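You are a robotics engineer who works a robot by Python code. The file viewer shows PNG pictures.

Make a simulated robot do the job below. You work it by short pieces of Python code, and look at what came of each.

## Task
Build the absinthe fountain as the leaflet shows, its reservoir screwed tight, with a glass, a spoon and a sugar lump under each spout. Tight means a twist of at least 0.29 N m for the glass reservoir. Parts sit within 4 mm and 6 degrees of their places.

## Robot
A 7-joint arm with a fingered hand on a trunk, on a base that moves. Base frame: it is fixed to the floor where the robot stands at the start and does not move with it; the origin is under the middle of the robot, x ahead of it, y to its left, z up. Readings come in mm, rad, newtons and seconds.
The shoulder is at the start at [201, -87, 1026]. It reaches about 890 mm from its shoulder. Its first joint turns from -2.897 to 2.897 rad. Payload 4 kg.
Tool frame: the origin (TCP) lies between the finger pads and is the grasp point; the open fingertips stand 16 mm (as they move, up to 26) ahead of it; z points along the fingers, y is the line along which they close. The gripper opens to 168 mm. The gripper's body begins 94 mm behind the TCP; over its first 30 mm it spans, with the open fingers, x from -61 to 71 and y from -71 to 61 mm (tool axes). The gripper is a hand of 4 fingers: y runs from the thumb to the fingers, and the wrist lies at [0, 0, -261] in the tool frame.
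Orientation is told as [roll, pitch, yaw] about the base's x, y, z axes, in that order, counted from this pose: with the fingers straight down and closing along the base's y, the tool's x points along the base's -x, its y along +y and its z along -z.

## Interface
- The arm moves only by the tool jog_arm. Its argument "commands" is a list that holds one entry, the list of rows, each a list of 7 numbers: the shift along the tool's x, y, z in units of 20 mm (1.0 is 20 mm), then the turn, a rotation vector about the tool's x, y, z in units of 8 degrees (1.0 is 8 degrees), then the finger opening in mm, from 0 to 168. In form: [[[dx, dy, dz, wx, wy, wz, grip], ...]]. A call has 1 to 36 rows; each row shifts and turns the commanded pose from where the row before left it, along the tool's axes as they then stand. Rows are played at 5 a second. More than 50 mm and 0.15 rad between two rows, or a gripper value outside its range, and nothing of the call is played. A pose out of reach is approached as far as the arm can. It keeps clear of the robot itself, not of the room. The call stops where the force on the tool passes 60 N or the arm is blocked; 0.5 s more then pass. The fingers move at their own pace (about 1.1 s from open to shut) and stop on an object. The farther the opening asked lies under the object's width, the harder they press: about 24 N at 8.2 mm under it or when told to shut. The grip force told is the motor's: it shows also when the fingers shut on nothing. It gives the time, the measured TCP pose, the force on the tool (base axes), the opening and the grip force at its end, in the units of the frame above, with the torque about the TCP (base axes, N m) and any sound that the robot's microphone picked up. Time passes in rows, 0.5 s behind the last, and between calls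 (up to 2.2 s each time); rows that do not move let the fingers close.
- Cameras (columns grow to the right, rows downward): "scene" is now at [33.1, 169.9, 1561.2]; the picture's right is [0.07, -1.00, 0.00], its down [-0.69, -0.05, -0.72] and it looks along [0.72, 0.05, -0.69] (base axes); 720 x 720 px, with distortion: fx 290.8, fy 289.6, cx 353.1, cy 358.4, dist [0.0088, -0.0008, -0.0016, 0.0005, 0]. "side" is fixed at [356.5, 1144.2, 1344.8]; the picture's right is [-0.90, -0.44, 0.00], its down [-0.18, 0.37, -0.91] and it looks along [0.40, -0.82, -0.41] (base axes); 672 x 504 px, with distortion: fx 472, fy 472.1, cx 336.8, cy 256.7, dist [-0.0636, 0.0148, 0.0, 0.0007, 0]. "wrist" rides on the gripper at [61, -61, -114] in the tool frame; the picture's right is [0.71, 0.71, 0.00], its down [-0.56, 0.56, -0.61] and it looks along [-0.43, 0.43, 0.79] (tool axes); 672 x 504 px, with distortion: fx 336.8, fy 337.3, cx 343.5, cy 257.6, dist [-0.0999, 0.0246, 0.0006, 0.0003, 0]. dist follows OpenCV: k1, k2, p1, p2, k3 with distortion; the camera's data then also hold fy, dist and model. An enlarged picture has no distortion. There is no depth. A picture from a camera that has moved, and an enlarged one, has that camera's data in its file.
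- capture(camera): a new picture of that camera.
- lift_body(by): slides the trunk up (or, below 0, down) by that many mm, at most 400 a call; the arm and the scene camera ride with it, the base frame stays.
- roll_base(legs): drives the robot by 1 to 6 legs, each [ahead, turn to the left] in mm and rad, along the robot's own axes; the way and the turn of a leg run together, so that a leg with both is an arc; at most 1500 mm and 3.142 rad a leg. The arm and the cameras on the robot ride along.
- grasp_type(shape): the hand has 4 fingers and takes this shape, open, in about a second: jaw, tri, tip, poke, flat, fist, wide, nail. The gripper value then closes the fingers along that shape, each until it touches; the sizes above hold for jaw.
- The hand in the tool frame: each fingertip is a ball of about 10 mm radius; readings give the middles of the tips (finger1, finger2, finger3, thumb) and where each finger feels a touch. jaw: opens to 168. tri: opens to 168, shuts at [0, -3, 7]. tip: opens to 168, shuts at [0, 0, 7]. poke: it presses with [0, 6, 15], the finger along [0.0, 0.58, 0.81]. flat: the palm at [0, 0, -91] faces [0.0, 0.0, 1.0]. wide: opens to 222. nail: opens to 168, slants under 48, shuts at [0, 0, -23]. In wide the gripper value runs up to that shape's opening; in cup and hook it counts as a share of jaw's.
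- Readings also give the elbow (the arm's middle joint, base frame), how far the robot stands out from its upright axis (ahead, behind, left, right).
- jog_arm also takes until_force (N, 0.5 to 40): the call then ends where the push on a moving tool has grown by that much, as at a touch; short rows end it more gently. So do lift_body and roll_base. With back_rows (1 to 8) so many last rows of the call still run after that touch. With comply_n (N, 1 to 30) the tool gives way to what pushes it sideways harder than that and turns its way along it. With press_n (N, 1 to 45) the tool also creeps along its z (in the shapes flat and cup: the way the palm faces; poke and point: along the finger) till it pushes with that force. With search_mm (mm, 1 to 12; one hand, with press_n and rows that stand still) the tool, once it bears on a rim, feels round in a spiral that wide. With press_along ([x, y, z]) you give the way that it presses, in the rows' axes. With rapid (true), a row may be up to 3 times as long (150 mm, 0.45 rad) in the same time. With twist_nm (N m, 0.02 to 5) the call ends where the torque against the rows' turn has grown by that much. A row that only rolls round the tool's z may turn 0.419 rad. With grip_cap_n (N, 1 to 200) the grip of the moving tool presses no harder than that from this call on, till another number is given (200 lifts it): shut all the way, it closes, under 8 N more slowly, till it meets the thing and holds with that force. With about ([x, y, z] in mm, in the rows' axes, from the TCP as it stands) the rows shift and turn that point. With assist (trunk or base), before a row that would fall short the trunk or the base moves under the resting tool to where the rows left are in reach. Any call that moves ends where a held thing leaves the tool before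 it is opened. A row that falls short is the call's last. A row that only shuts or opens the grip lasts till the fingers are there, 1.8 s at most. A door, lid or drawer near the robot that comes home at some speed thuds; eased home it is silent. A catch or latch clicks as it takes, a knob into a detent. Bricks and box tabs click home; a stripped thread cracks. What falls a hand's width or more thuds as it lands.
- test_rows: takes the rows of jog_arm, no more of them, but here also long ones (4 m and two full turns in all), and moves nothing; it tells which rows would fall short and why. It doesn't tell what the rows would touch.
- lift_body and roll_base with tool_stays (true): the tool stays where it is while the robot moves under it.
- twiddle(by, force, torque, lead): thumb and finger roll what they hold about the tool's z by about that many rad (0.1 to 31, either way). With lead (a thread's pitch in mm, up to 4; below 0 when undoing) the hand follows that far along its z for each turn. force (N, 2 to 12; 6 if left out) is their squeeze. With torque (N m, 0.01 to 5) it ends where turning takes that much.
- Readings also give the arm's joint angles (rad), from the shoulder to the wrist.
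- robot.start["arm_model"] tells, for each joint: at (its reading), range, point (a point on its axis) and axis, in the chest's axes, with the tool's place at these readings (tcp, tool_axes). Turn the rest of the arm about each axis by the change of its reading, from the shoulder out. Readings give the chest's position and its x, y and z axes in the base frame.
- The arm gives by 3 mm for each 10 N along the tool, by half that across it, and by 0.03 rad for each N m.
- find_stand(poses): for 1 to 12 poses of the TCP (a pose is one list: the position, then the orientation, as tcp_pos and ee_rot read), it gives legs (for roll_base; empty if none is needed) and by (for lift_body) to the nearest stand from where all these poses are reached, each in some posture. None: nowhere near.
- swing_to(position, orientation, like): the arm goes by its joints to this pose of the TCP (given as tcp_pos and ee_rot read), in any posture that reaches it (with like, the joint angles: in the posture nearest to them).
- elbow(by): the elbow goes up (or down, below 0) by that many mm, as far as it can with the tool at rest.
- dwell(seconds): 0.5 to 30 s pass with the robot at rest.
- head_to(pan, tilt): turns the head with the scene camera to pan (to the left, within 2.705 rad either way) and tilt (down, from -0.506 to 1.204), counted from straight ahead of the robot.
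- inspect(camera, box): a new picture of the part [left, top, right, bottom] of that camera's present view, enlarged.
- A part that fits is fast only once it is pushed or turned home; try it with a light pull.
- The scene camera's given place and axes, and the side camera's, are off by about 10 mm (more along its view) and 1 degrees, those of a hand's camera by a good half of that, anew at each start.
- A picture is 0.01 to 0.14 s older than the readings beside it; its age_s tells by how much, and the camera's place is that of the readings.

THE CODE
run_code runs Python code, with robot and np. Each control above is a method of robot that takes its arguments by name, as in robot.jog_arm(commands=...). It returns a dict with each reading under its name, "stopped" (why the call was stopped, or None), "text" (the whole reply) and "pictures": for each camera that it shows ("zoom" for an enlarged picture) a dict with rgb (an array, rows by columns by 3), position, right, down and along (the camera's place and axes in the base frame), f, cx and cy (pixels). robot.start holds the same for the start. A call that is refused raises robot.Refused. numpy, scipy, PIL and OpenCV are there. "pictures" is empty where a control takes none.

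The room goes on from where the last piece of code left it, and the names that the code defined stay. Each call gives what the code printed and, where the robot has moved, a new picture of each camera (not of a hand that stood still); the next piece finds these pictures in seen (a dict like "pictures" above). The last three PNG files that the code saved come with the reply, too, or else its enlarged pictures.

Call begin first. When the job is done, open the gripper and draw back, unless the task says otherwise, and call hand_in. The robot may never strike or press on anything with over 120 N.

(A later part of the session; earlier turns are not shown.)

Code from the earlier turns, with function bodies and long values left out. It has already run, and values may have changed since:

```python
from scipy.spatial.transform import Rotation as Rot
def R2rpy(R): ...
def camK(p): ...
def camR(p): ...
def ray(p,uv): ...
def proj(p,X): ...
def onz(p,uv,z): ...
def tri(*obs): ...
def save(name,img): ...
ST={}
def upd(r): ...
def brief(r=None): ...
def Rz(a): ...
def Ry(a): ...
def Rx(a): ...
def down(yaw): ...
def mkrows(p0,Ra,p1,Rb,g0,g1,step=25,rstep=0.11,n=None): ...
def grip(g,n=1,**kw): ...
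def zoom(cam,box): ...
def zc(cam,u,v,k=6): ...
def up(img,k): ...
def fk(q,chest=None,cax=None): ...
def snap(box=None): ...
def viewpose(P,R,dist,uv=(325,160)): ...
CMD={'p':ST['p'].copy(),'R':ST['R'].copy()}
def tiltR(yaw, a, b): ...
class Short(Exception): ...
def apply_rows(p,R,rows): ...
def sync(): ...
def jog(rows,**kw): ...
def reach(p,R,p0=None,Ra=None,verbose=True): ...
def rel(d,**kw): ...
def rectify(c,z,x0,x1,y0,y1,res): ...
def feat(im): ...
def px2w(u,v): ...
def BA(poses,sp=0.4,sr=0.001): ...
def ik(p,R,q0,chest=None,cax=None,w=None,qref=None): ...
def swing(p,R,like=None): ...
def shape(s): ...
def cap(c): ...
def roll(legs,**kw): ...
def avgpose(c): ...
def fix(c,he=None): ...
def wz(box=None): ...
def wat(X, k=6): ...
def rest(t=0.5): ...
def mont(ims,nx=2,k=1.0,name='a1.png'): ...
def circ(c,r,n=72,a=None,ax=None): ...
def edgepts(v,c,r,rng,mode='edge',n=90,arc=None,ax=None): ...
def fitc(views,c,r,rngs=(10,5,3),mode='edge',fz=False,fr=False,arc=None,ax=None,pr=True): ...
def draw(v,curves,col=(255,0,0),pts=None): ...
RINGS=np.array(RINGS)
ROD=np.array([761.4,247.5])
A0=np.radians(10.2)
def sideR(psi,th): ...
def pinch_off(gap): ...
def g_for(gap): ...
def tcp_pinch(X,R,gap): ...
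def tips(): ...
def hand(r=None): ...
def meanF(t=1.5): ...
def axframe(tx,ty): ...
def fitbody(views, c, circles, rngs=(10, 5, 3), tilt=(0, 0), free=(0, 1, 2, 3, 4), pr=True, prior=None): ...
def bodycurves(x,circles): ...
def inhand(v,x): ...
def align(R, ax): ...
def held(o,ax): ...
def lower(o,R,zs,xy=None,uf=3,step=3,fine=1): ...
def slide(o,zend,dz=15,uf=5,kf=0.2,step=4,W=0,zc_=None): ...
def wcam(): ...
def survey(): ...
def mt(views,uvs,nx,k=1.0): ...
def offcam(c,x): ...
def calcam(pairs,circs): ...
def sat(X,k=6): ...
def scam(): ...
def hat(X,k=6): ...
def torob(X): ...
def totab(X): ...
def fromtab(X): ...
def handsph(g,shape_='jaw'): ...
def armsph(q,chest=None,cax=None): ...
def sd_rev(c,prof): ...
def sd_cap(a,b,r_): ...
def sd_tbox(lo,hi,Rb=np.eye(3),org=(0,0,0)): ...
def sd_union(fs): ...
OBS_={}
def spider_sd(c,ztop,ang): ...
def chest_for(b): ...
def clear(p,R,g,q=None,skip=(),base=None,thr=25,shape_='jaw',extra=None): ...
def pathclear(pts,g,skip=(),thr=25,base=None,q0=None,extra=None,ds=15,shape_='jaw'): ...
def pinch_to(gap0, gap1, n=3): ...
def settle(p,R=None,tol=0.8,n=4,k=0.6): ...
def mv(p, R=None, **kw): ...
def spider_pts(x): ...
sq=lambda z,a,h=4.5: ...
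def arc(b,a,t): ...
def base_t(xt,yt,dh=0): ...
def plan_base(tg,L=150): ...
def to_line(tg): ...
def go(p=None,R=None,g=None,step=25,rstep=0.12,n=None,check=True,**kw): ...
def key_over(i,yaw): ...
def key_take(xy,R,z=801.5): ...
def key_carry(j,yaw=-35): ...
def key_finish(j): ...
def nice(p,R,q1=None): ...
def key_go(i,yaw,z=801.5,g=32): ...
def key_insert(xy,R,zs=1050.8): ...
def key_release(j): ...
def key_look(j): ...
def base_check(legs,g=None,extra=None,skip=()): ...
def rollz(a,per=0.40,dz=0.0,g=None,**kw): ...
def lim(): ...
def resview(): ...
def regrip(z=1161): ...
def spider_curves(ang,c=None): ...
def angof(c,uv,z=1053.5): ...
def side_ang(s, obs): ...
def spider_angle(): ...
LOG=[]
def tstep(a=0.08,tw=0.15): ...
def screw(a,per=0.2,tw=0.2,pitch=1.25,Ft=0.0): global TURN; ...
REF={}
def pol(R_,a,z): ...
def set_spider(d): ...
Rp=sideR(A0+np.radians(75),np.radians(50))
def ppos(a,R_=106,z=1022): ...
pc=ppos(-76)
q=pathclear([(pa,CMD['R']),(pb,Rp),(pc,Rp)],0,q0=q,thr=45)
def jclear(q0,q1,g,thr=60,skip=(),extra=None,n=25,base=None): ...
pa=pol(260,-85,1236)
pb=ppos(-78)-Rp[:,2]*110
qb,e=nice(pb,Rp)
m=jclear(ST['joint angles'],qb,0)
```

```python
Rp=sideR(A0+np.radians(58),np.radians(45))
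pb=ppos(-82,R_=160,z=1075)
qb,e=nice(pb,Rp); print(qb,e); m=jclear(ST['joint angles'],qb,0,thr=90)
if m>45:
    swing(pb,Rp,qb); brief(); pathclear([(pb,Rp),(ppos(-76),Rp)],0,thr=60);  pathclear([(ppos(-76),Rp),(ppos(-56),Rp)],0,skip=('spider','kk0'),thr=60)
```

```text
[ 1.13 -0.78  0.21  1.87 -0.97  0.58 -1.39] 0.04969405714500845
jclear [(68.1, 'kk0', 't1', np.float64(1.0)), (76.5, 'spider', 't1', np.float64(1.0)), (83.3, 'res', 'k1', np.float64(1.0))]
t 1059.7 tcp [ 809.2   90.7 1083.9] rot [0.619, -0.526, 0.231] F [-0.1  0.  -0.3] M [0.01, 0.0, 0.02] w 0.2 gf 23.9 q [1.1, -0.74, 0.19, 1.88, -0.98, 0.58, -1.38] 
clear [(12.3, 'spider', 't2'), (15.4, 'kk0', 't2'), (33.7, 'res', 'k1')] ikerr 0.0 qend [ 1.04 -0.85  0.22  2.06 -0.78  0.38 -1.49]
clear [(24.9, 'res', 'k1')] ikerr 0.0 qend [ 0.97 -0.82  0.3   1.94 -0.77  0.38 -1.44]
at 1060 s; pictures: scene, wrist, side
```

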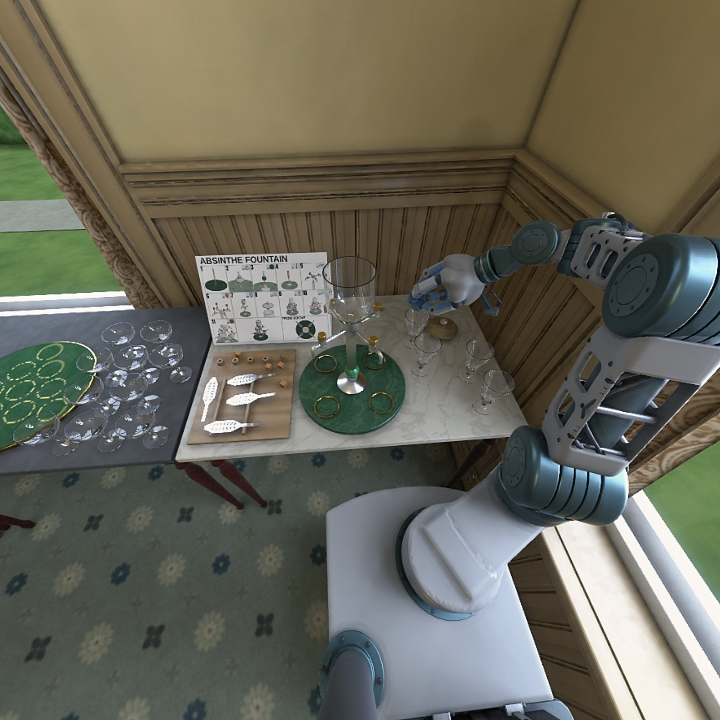

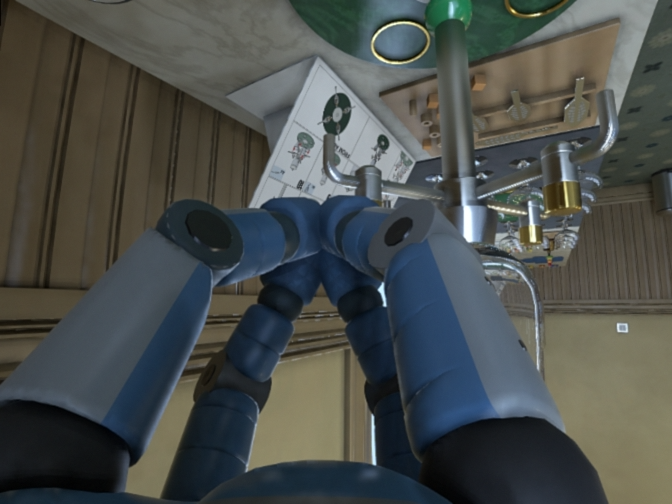

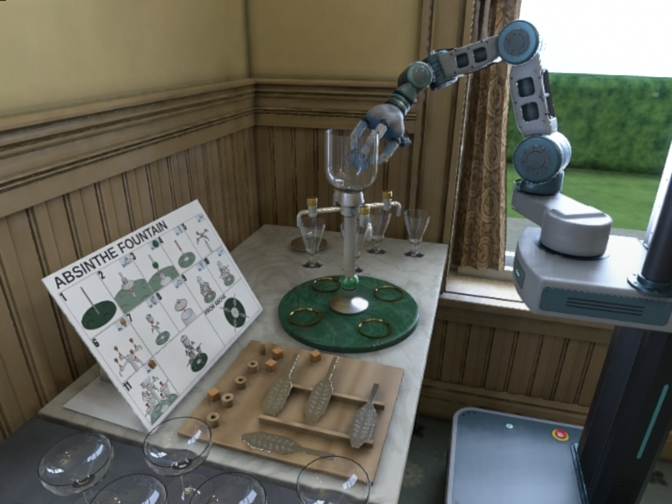

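```python
go(ppos(-76),Rp,step=12); settle(ppos(-76),Rp,tol=1.2,n=3)
F0,M0=meanF(1); print(F0,M0,spider_angle())
PA=-76
def pushstep(da):
    global PA
    d=ppos(PA+da)-ppos(PA); PA+=da
    r=rel(d,step=1.5,check=False,until_force=8)
    F,M=meanF(0.8); F=F-F0; M=M-M0
    Mz=(M+np.cross((ST['p']-[*ROD,1022])/1000,F))[2]
    sa=spider_angle(); T=totab(ST['p']+ST['R'][:,2]*7)
    print('PA',PA,'meas %.1f R %.1f z %.1f'%(np.degrees(np.arctan2(T[1],T[0])),np.hypot(*T[:2]),T[2]),'F',F,'Mrod %.2f'%Mz,sa,r['stopped'])
    return F,sa[0]
for i in range(6):
    F,sa=pushstep(2)
    if np.linalg.norm(F)>5 or sa>-8: break
mont([hat(pol(100,-55,1022),6)['rgb'][100:604,24:],wat(pol(100,-55,1022),2)],2,1,'m.png')
```

```text
settled [-0.69 -0.58  0.75] [-0.004, -0.005, 0.002]
[-0.2  1.  -0.3] [-0.01 -0.01  0.03] (-11.4, np.int64(59))
PA -74 meas -73.9 R 106.8 z 1022.2 F [ 1.  -1.3  0.3] Mrod -0.01 (-11.4, np.int64(59)) None
PA -72 meas -72.2 R 106.0 z 1020.9 F [ 0.5 -1.5  0.8] Mrod -0.06 (-11.4, np.int64(59)) None
PA -70 meas -70.4 R 104.8 z 1021.8 F [ 0.5 -1.1  0.4] Mrod -0.04 (-11.3, np.int64(58)) None
PA -68 meas -68.1 R 105.6 z 1021.8 F [ 0.4 -1.6  0.2] Mrod -0.09 (-11.3, np.int64(58)) None
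PA -66 meas -66.2 R 104.4 z 1022.0 F [-1.2 -3.5 -0.1] Mrod -0.31 (-10.6, np.int64(58)) None
  err [ 0.07  1.58 -5.9 ] [0.001, -0.003, 0.004]
PA -64 meas -64.8 R 106.9 z 1023.0 F [-3.  -4.2  0.1] Mrod -0.50 (-9.9, np.int64(59)) None
at 1077 s; pictures: scene, wrist, side, m.png
```

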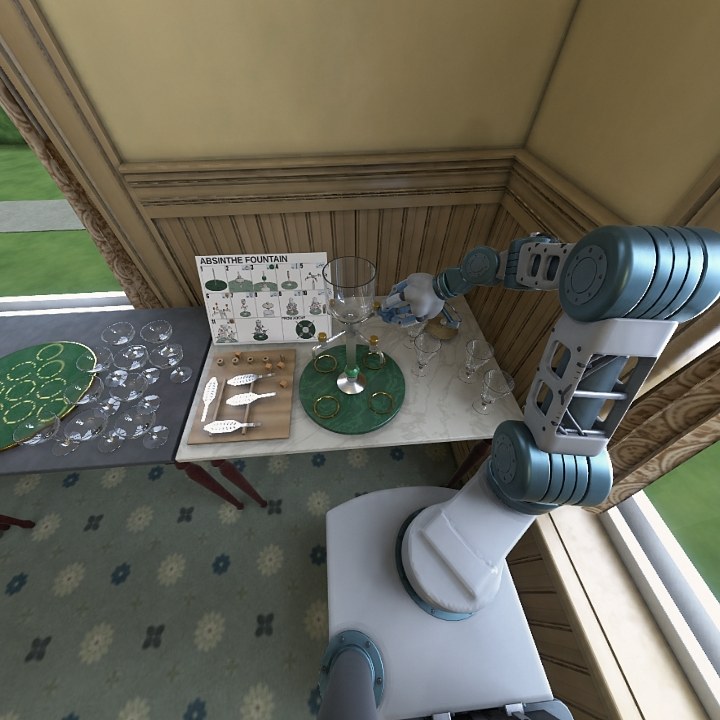

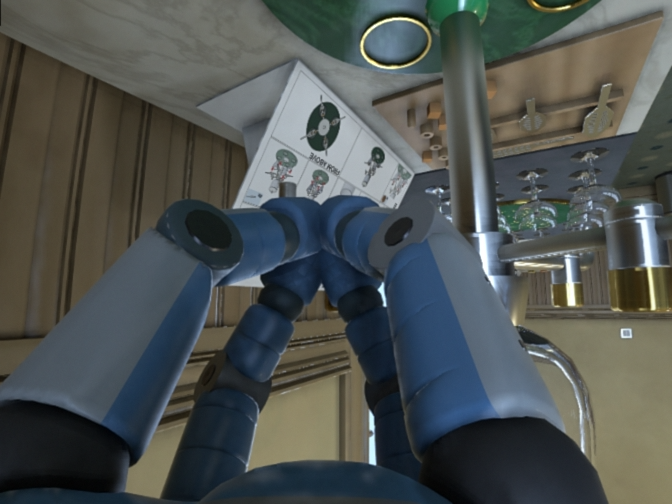

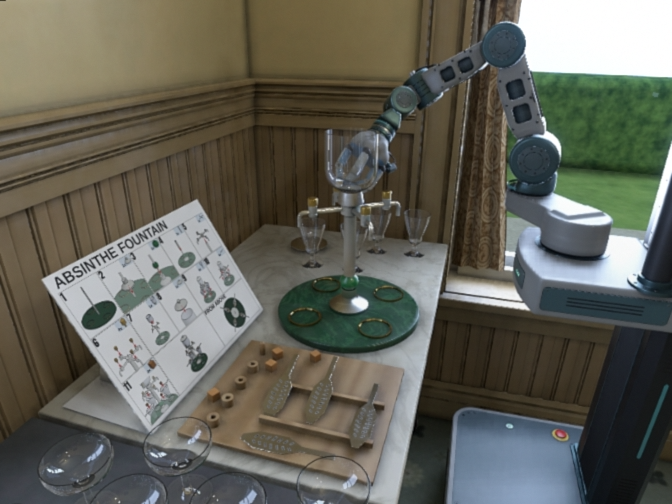

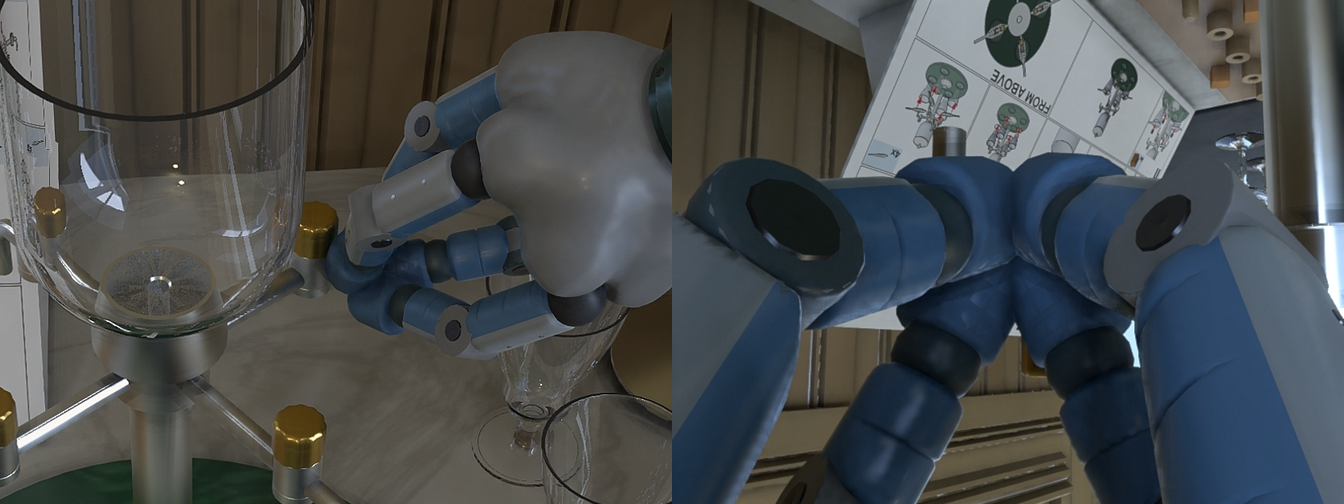

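```python
F0=np.array([0.3,-0.3,0.1]); M0=np.array([0,0,0.])
for i in range(3):
    F,sa=pushstep(1.2)
    if np.linalg.norm(F)>7.5 or sa>-3: break
v=sat([*ROD,780],4)
for c in RINGS:
    x=fitc([v],c[:3],c[3],(8,5,3),'gold',fz=True,fr=True,pr=False)
    d=x[:2]-ROD; print(np.round(x[:2]-c[:2],1), round((np.degrees(np.arctan2(d[1],d[0])-A0)%90)-45,2))
mont([sat([*ROD,1020],6),v],2,1,'m.png')
```

```text
PA -62.8 meas -62.9 R 105.8 z 1021.1 F [ 0.9  0.7 -0.5] Mrod 0.14 (-8.7, np.int64(71)) None
PA -61.599999999999994 meas -62.3 R 105.9 z 1020.3 F [-1.8 -0.5 -0.7] Mrod -0.18 (-8.4, np.int64(72)) None
  err [ 0.12  2.38 -5.6 ] [-0.0, -0.003, 0.002]
PA -60.39999999999999 meas -61.5 R 107.3 z 1022.7 F [-1.5 -1.8 -0.1] Mrod -0.25 (-8.2, np.int64(75)) None
[ 0.1 -0.8] 0.27
[ 0.1 -0.1] -0.05
[ 0.5 -0.6] -0.43
[ 0.2 -0.7] 0.3
at 1081 s; pictures: scene, wrist, side, m.png
```

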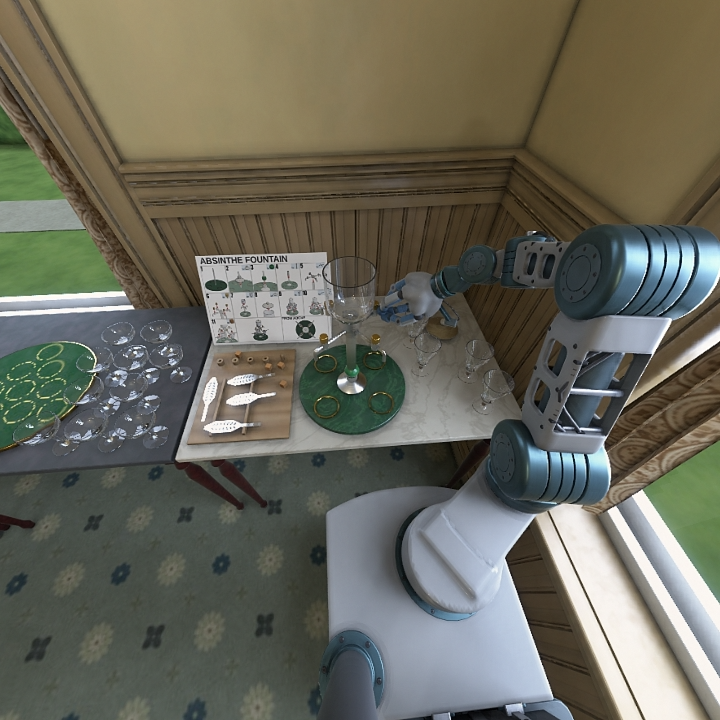

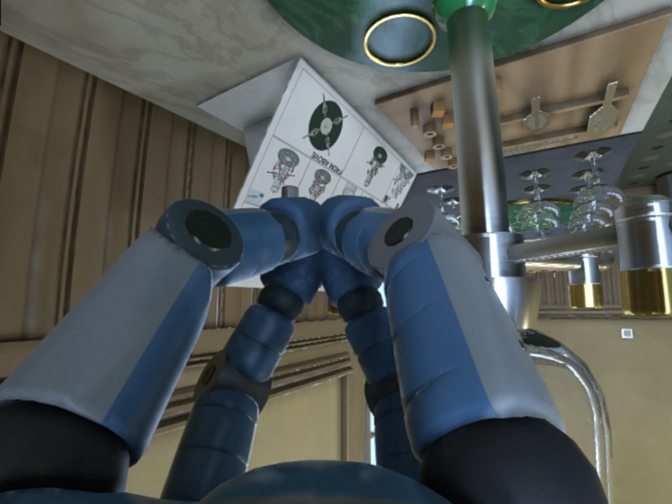

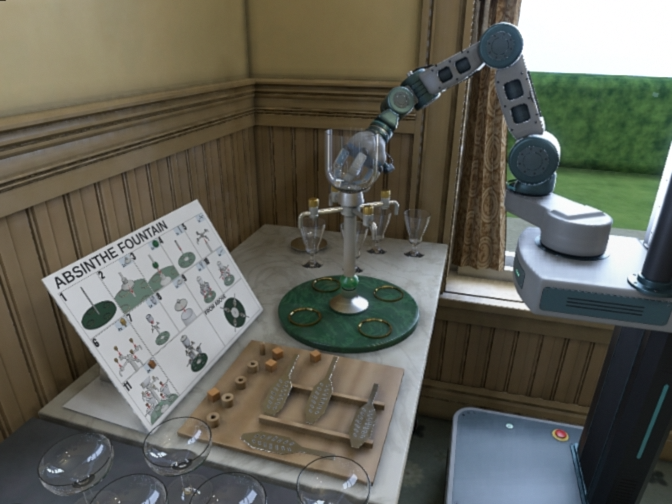

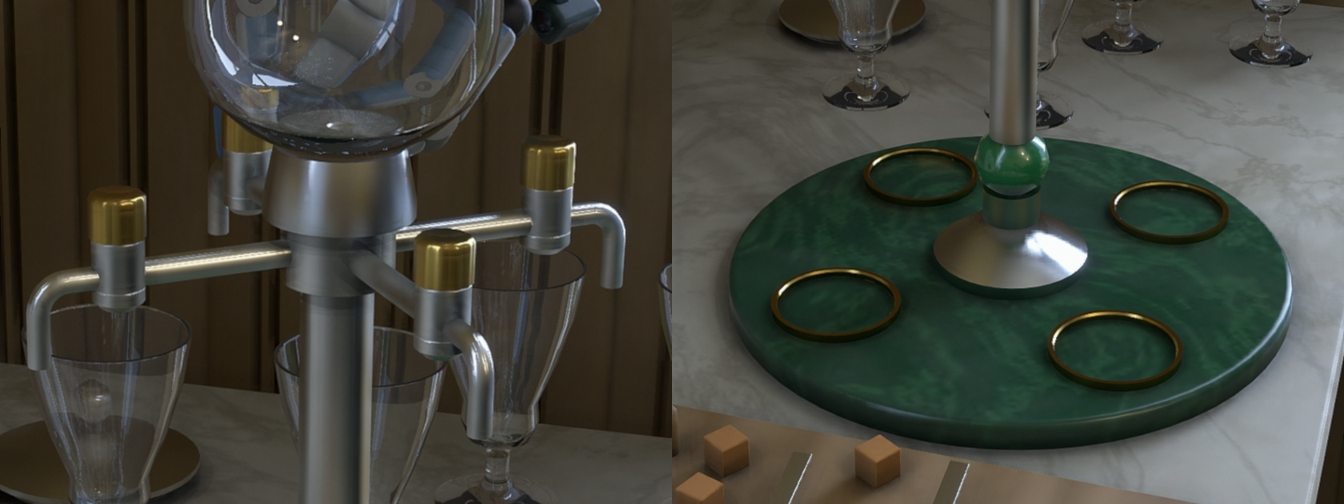

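```python
def spider_angle(g0=None):
    s=sat([*ROD,1020],6); g=s['rgb'].astype(float)
    gold=(g[...,0]-g[...,2]>22)&(g[...,0]>45)
    u0=proj(s,[ROD[0]+85*np.cos(A0+3*np.pi/4),ROD[1]+85*np.sin(A0+3*np.pi/4),1045])
    lo=int(u0[0]-75)
    band=gold[int(u0[1]+2):int(u0[1]+18),lo:int(u0[0]+75)].mean(0)>0.5
    band=np.convolve(band,np.ones(5),'same')>0
    lab,n=scipy.ndimage.label(band); k=np.argmax([(lab==i).sum() for i in range(1,n+1)])+1
    idx=np.where(lab==k)[0]; u=(idx.min()+idx.max())/2+lo
    return side_ang(s,[(2,85,1045,u)])[0],int(idx.max()-idx.min()-4)
import scipy.ndimage
print(spider_angle())
for i in range(6):
    F,sa=pushstep(1.2)
    if np.linalg.norm(F)>7.5 or sa>-1.2: break
mont([sat([*ROD,1020],6)],1,1,'m.png')
```

```text
(-6.3, 59)
PA -59.19999999999999 meas -60.3 R 106.2 z 1022.3 F [-3.2 -2.   0.2] Mrod -0.38 (-5.0, 59) None
PA -57.999999999999986 meas -57.8 R 106.2 z 1021.6 F [-0.3 -0.6  0.2] Mrod -0.09 (-4.5, 69) None
PA -56.79999999999998 meas -57.3 R 106.2 z 1021.7 F [-1.3 -1.2  0. ] Mrod -0.17 (-4.1, 70) None
PA -55.59999999999998 meas -56.8 R 106.2 z 1022.0 F [-2.8 -3.7  0.5] Mrod -0.47 (-1.9, 57) None
PA -54.39999999999998 meas -55.6 R 106.6 z 1022.6 F [-2.3 -3.5  2.3] Mrod -0.43 (-1.0, 56) None
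at 1089 s; pictures: scene, wrist, side, m.png
```

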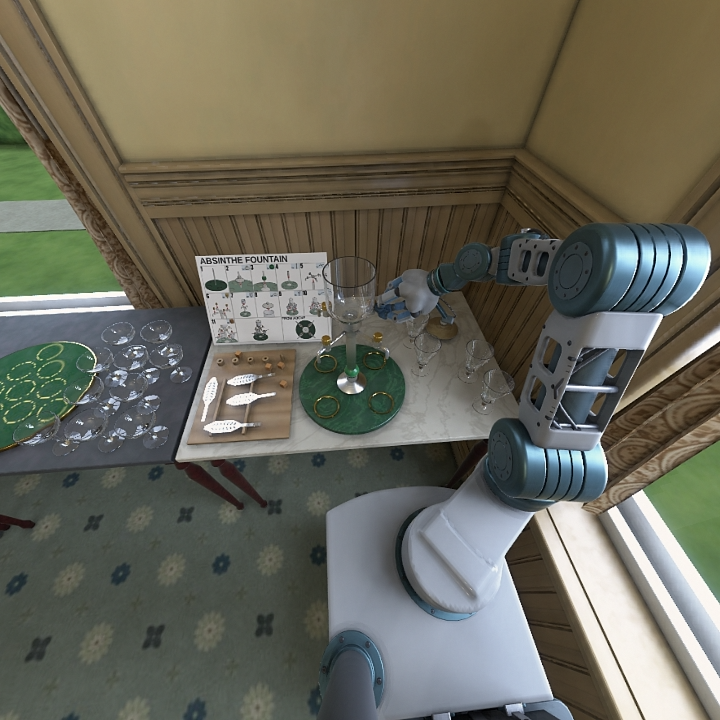

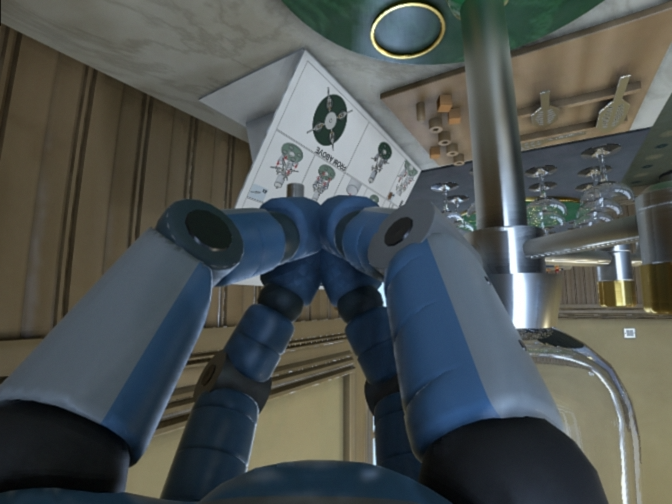

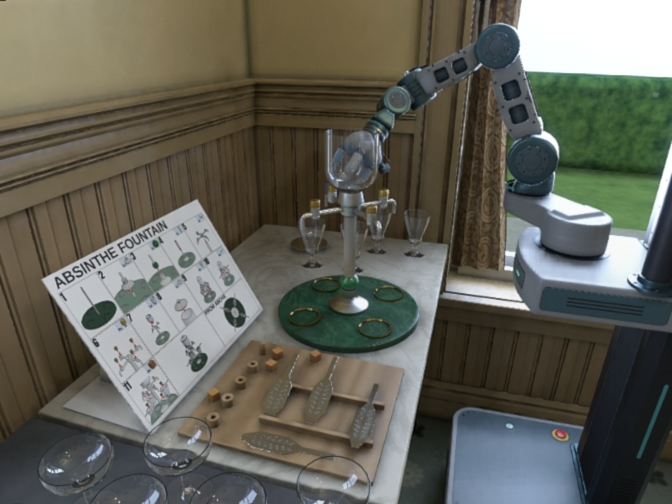

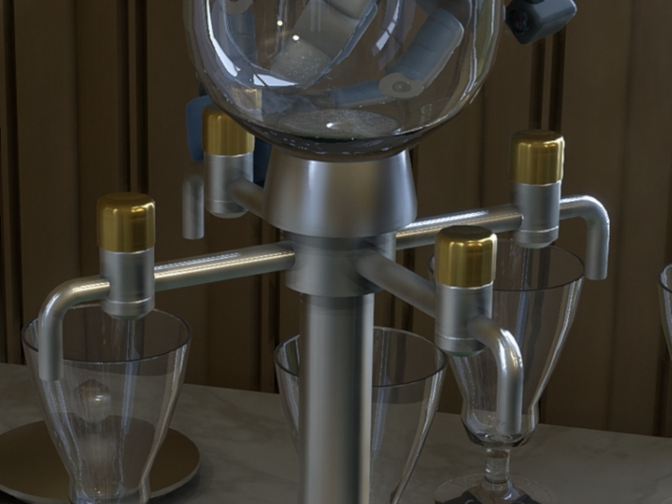

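```python
for i in range(4):
    F,sa=pushstep(1.0)
    if np.linalg.norm(F)>7.5 or sa>1.0: break
rel(ppos(PA-8)-ppos(PA),step=5,check=False); print(spider_angle())
set_spider(2)
pathclear([(ST['p'],Rp),(pb,Rp)],0,thr=40)
go(pb,Rp,step=15); brief(); print(spider_angle())
```

```text
err [ 1.34  2.96 -5.8 ] [-0.002, -0.001, 0.004]
PA -53.39999999999998 meas -55.3 R 106.6 z 1022.9 F [-2.9 -2.4  1.8] Mrod -0.40 (-0.9, 57) None
PA -52.39999999999998 meas -53.2 R 106.4 z 1022.0 F [-1.  -0.3  0.3] Mrod -0.09 (1.8, 57) None
(1.8, 57)
clear [(6.8, 'spider', 't1'), (11.2, 'kk0', 't1'), (26.9, 'res', 'k1')] ikerr 0.0 qend [ 1.09 -0.72  0.19  1.9  -0.97  0.58 -1.4 ]
t 1094.7 tcp [ 809.    91.2 1082.6] rot [0.618, -0.526, 0.233] F [-1.5 -0.1  0.1] M [-0.01, 0.02, 0.0] w 0.2 gf 24.2 q [1.09, -0.71, 0.18, 1.9, -0.98, 0.58, -1.4] 
(1.8, 57)
at 1095 s; pictures: scene, wrist, side, 1257_zoom.png, 1259_zoom.png, 1262_zoom.png
```

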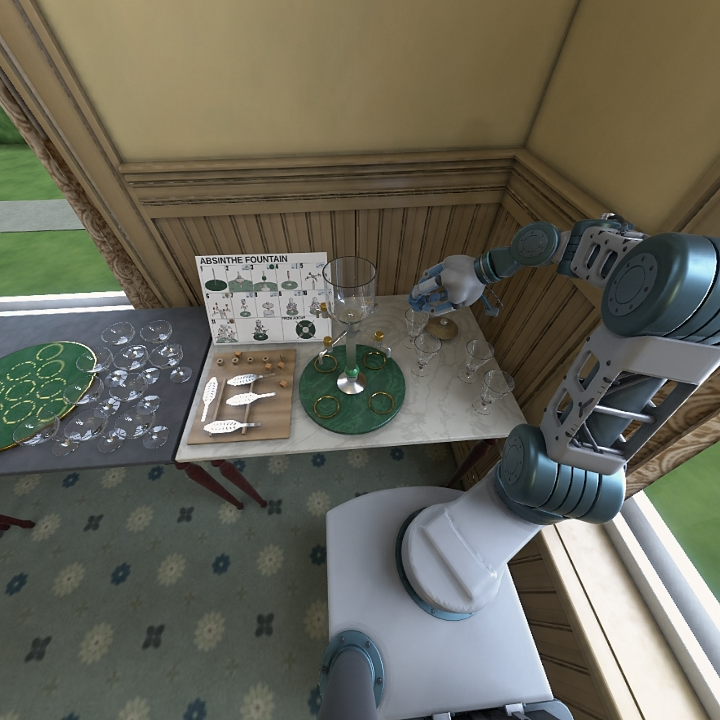

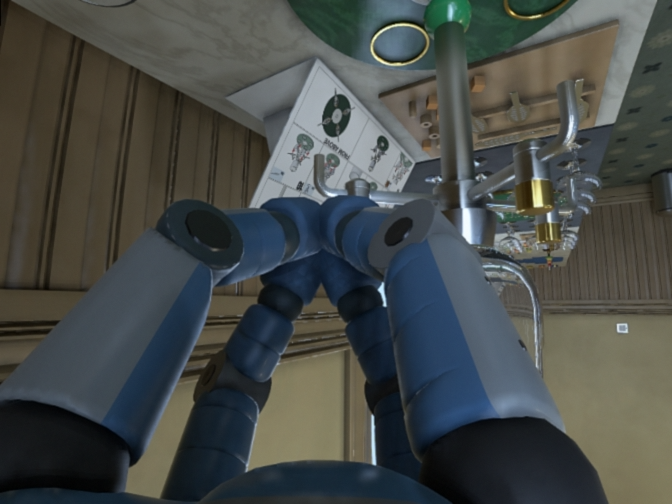

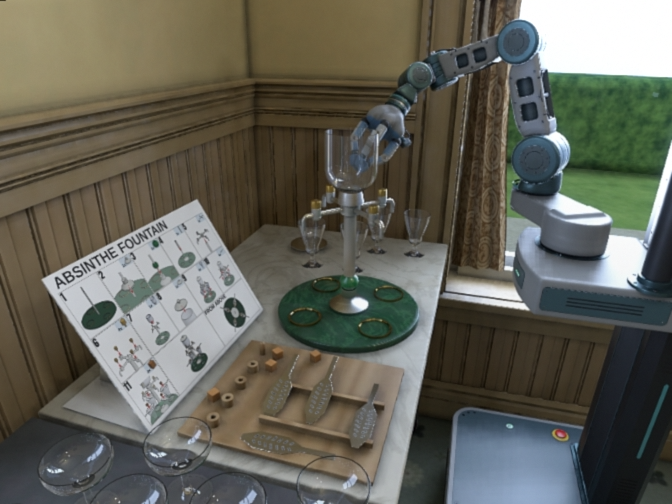

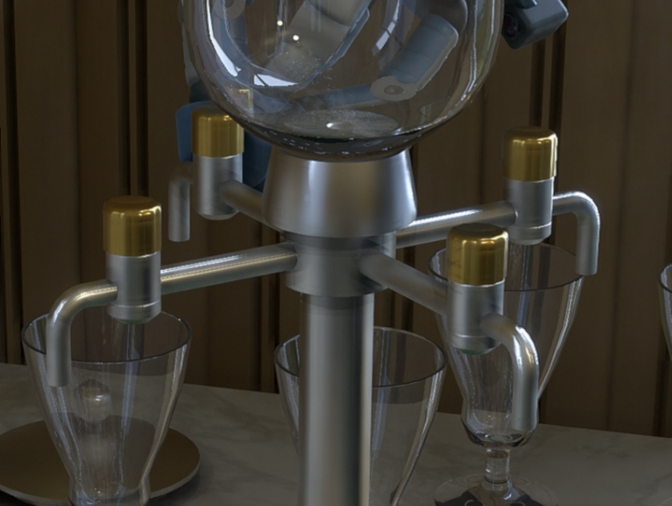

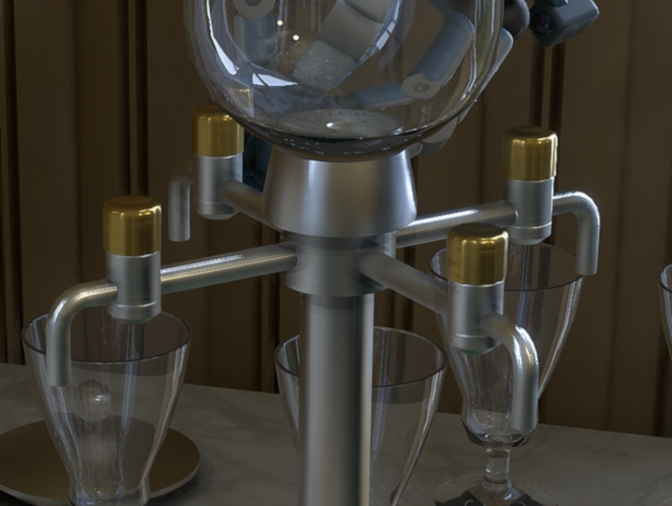

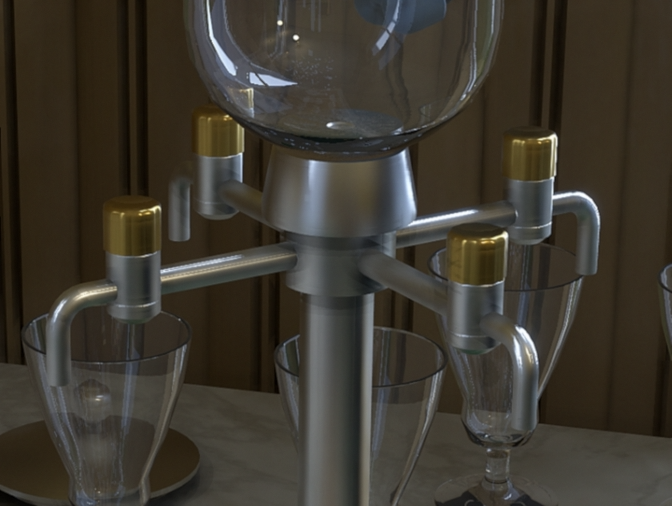

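```python
qa=np.array([0.38,-0.14,0.29,0.87,0,1.98,-1.86]); pa=pol(260,-85,1236)
m=jclear(ST['joint angles'],qa,0,thr=90)
swing(pa,down(0.245),qa); grip(130,2); brief()
top=np.array([*REF['p'][:2],1236]); pathclear([(ST['p'],ST['R']),(top,REF['R'])],130,thr=40)
go(top,REF['R'],step=25); settle(top,REF['R'],tol=1.5,n=2)
mv(REF['p'],REF['R'],step=12); settle(REF['p'],REF['R'],tol=0.7,n=5); brief()
w=wat([*ROD,1064],6)
mont([REF['w'],w],2,1,'m.png')
```

```text
jclear [(83.8, 'res', 'k1', np.float64(0.0)), (85.6, 'kk0', 't1', np.float64(0.0))]
t 1098.7 tcp [ 829.8   -2.9 1241.3] rot [-0.001, 0.001, 0.247] F [ 0.5 -0.3 -0.4] M [-0.03, 0.0, -0.01] w 130.3 gf 0.0 q [0.38, -0.14, 0.32, 0.81, -0.0, 2.01, -1.87] 
clear [(33.4, 'res', 't1')] ikerr 0.8 qend [-0.07 -0.24  0.16  1.04 -0.01  1.94 -1.91]
settled [-1.6 -1.5 -1.7] [-0.003, 0.004, -0.006]
settled [-0.6  0.3 -0.2] [0.002, -0.001, 0.004]
t 1106.4 tcp [ 761.3  250.3 1159.9] rot [-0.003, 0.005, 0.848] F [-0.1  0.9 -0.4] M [0.0, 0.01, 0.03] w 130.3 gf 0.1 q [0.11, -0.5, 0.1, 1.4, -0.04, 1.64, -1.8]
at 1106 s; pictures: scene, wrist, side, m.png
```

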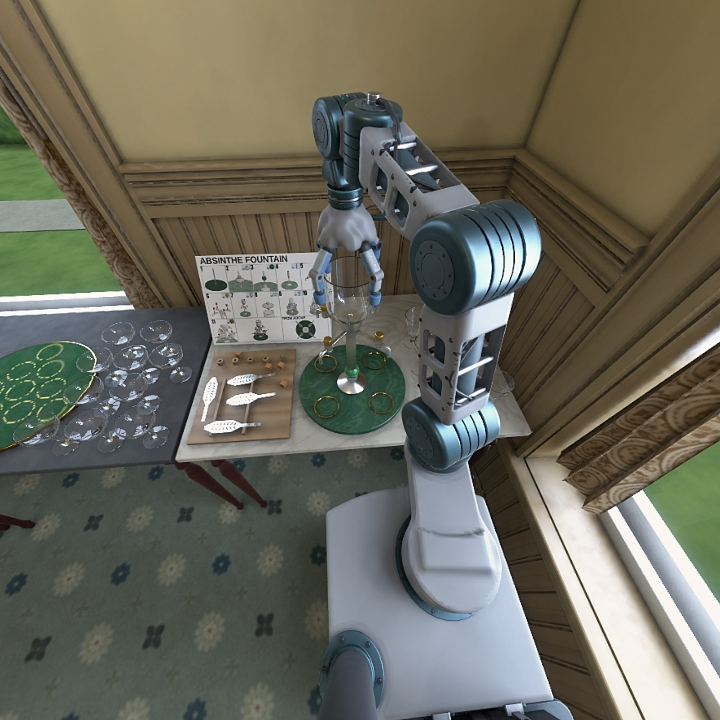

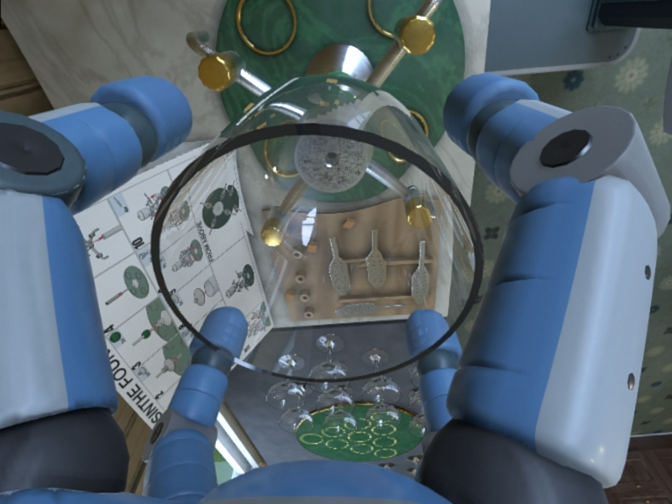

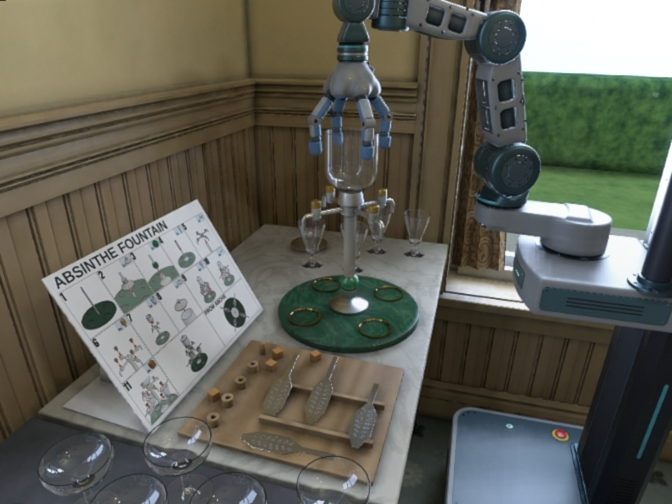

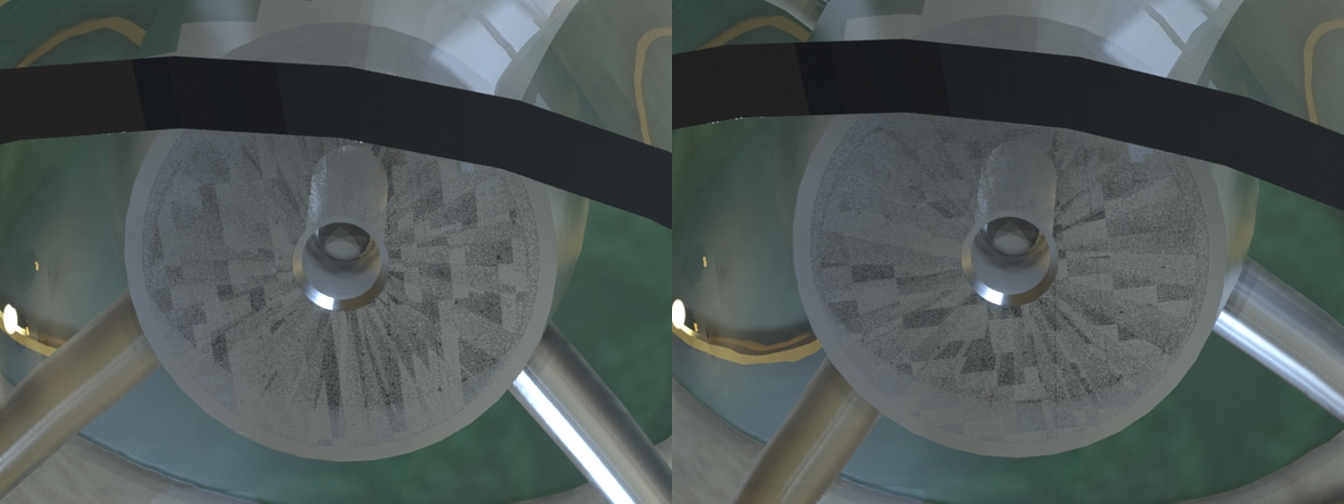

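```python
pc_=np.array([762.0,248.6,1160]); settle(pc_,down(ST['ee_rot'][2]),tol=0.8,n=3)
grip(112,2); grip(97,3); hand(); print(meanF(1),spider_angle())
TURN=0.0
for i in range(5):
    m,r=tstep(0.03,tw=None)
    if m>0.5 or r['stopped'] or 'crack' in r['text'] or LOG[-1][2]<-0.3: break
```

```text
settled [ 0.3 -0.4  0.5] [-0.002, -0.001, -0.0]
w 102.8 gf 18.3 tips [[61.5, 0.2, 6.9], [0.3, 61.2, 7.2], [-60.6, -0.3, 7.4], [0.0, -60.8, 6.1]] touch ['touch: [[55.6, -1.5, 7.2], [0.5, 54.6, 8.0], [-54.4, 0.9, 7.3], [-0.9, -54.3, 5.8]]']
(array([ 1.9, -3.5,  0. ]), array([ 0.02,  0.01, -0.02])) (2.1, 57)
turn 0.017 F [-0.4, -2.9, 0.8] M [0.02, 0.03, 0.19] gf 17.6 []    mean [ 0.4 -1.5 -1. ] [0.02 0.1  0.16] (1.3, 57)
turn 0.048 F [-1.0, -1.9, -0.6] M [0.02, 0.05, 0.37] gf 18.0 []    mean [ 0.1 -0.7  0.1] [0.05 0.09 0.29] (0.7, 57)
turn 0.081 F [0.2, -1.9, -0.1] M [0.0, 0.15, 0.33] gf 18.0 []    mean [-0.5 -3.2  0.4] [0.06 0.09 0.36] (0.5, 57)
turn 0.107 F [-1.1, -1.2, -0.5] M [0.04, -0.02, 0.39] gf 17.6 []    mean [-1.2 -0.3  0.1] [0.04 0.   0.33] (0.1, 56)
turn 0.140 F [-0.6, -0.8, 0.7] M [0.04, 0.04, 0.36] gf 17.4 []    mean [-0.7 -1.4  0.4] [-0.02 -0.01  0.36] (-0.2, 56)
at 1123 s; pictures: scene, wrist, side, 1290_zoom.png, 1293_zoom.png, 1296_zoom.png
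```

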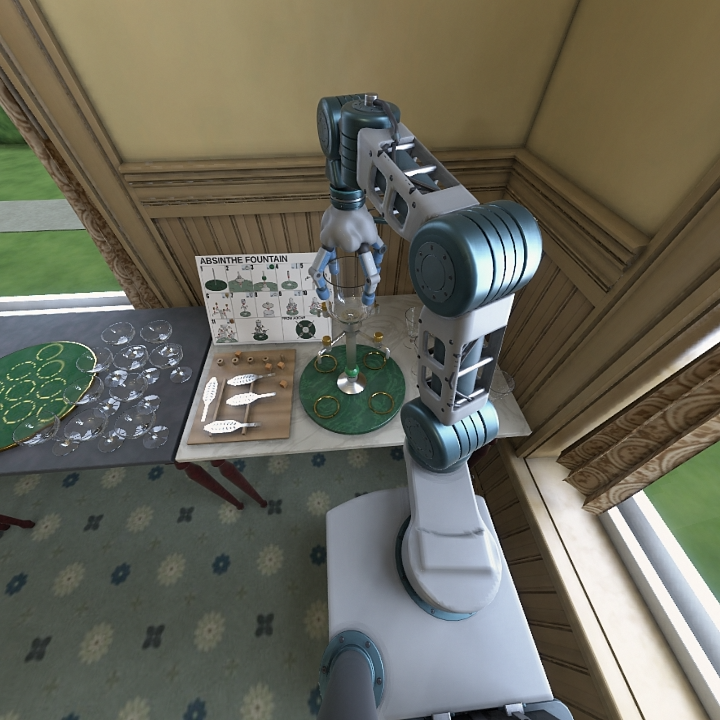

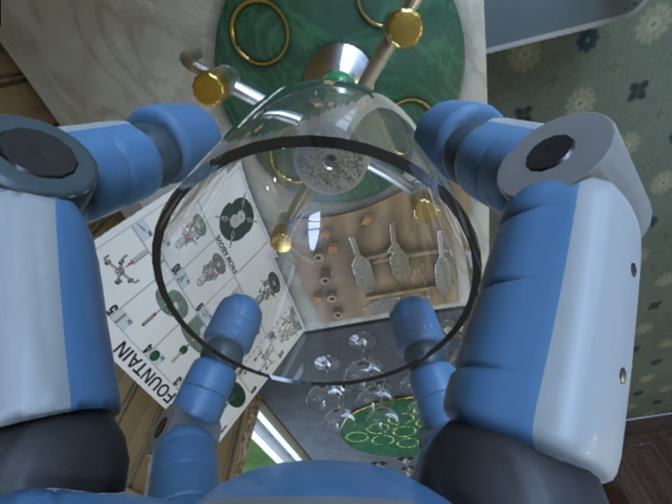

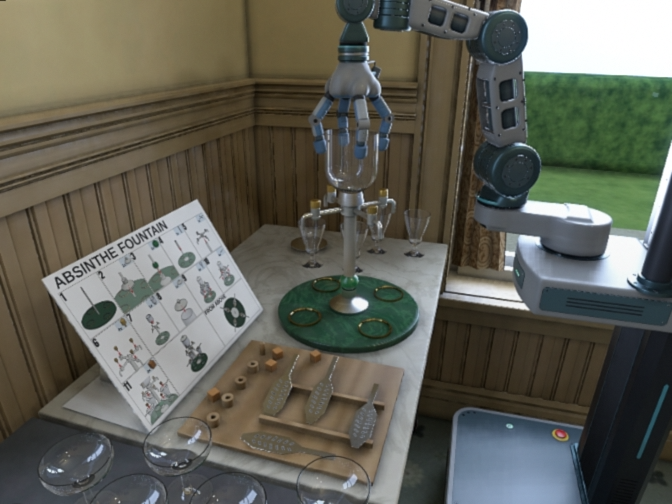

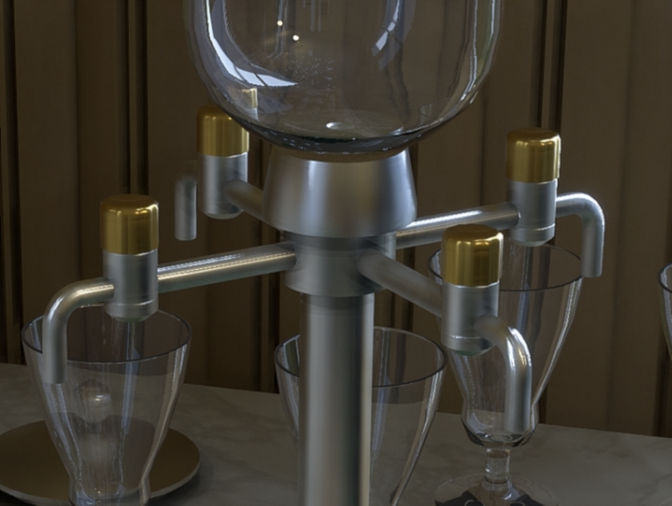

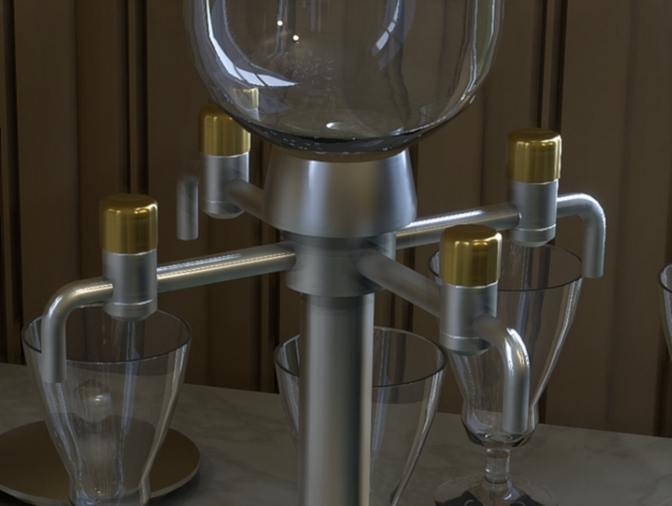

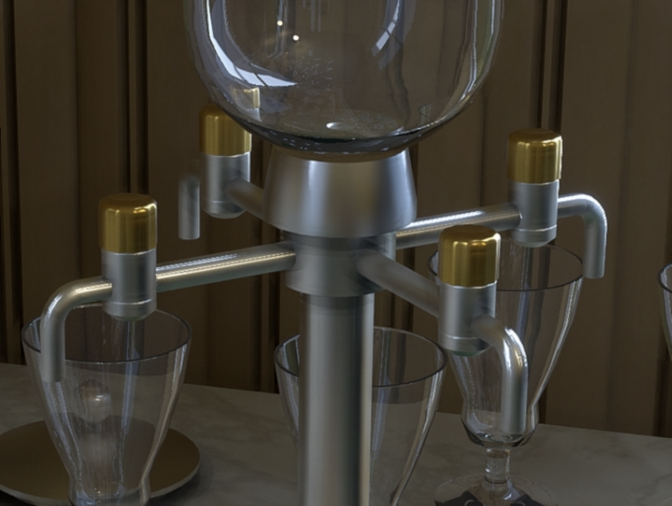

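```python
r=screw(0.15,per=0.075,tw=None); F,M=meanF(0.6); print(F,M,spider_angle())
```

```text
turn 0.282 F [-1.2, -2.2, -0.2] M [-0.02, 0.0, 0.45] gf 17.6 [] [-0.2 -1.2 -0.4] [0.  0.  0.4] (-0.5, 56)
at 1125 s; pictures: scene, wrist, side, 1300_zoom.png
```

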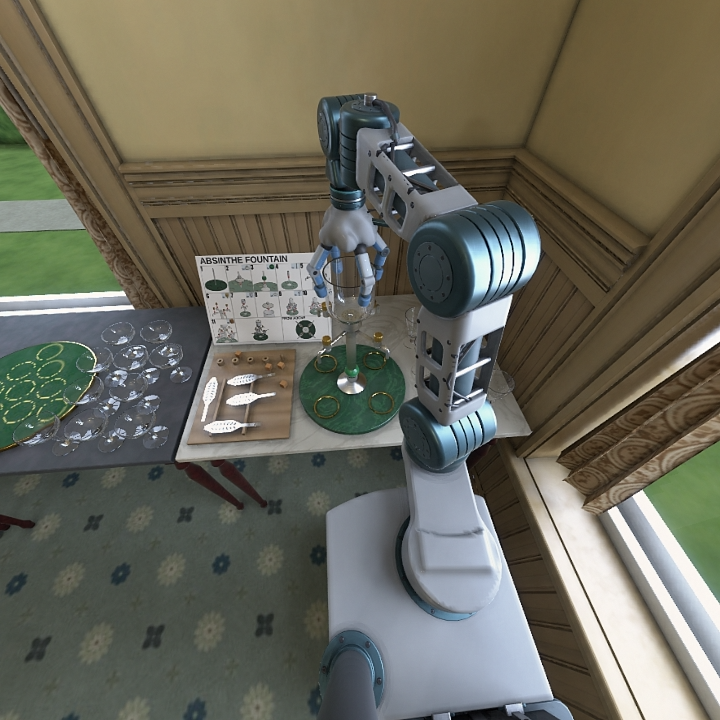

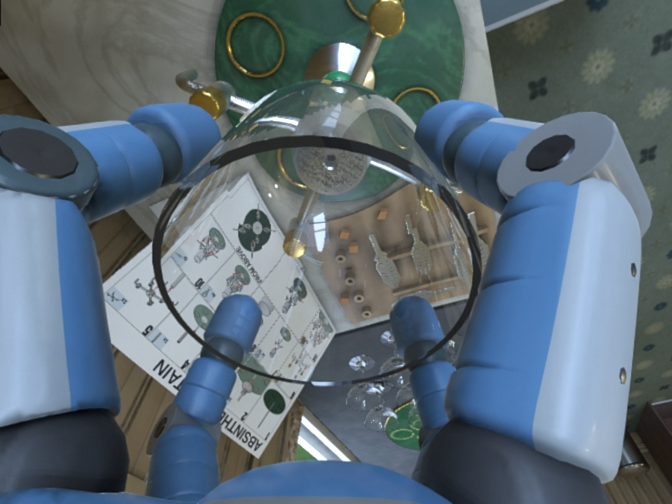

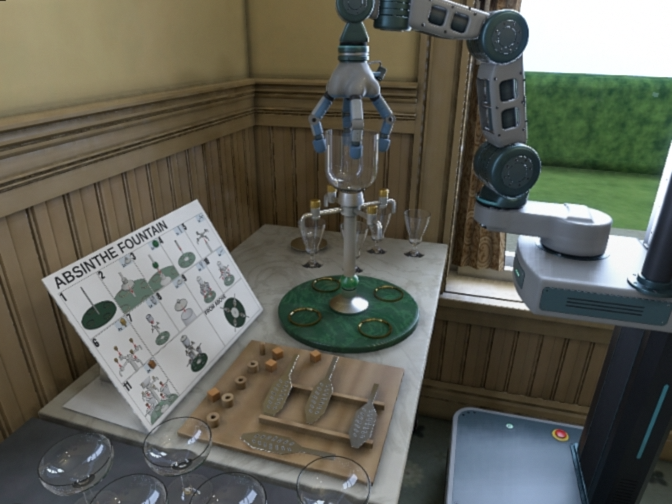

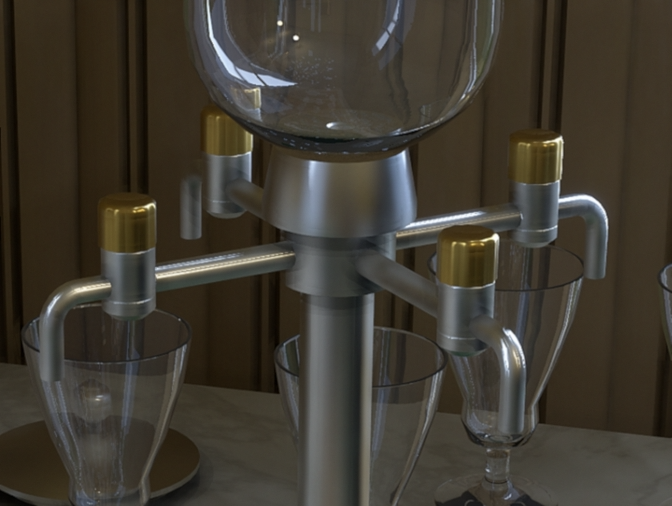

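```python
r=screw(0.25,per=0.085,tw=None); m1=ST['moment'][2]; print()
if m1<0.56 and 'crack' not in r['text']:
    r=screw(0.25,per=0.085,tw=None); print()
F,M=meanF(0.5); print(F,M)
grip(130,3); print(meanF(0.8),spider_angle())
```

```text
turn 0.536 F [-0.5, -1.4, 0.0] M [0.06, 0.02, 0.52] gf 17.9 [] 
turn 0.782 F [1.5, -0.8, -0.8] M [0.2, 0.04, 0.63] gf 17.0 [] 
[ 2.7 -0.7  0. ] [ 0.15 -0.05  0.54]
(array([ 0. , -0.7,  0. ]), array([-0.02,  0.  ,  0.02])) (-1.3, 56)
at 1130 s; pictures: scene, wrist, side, 1307_zoom.png
```

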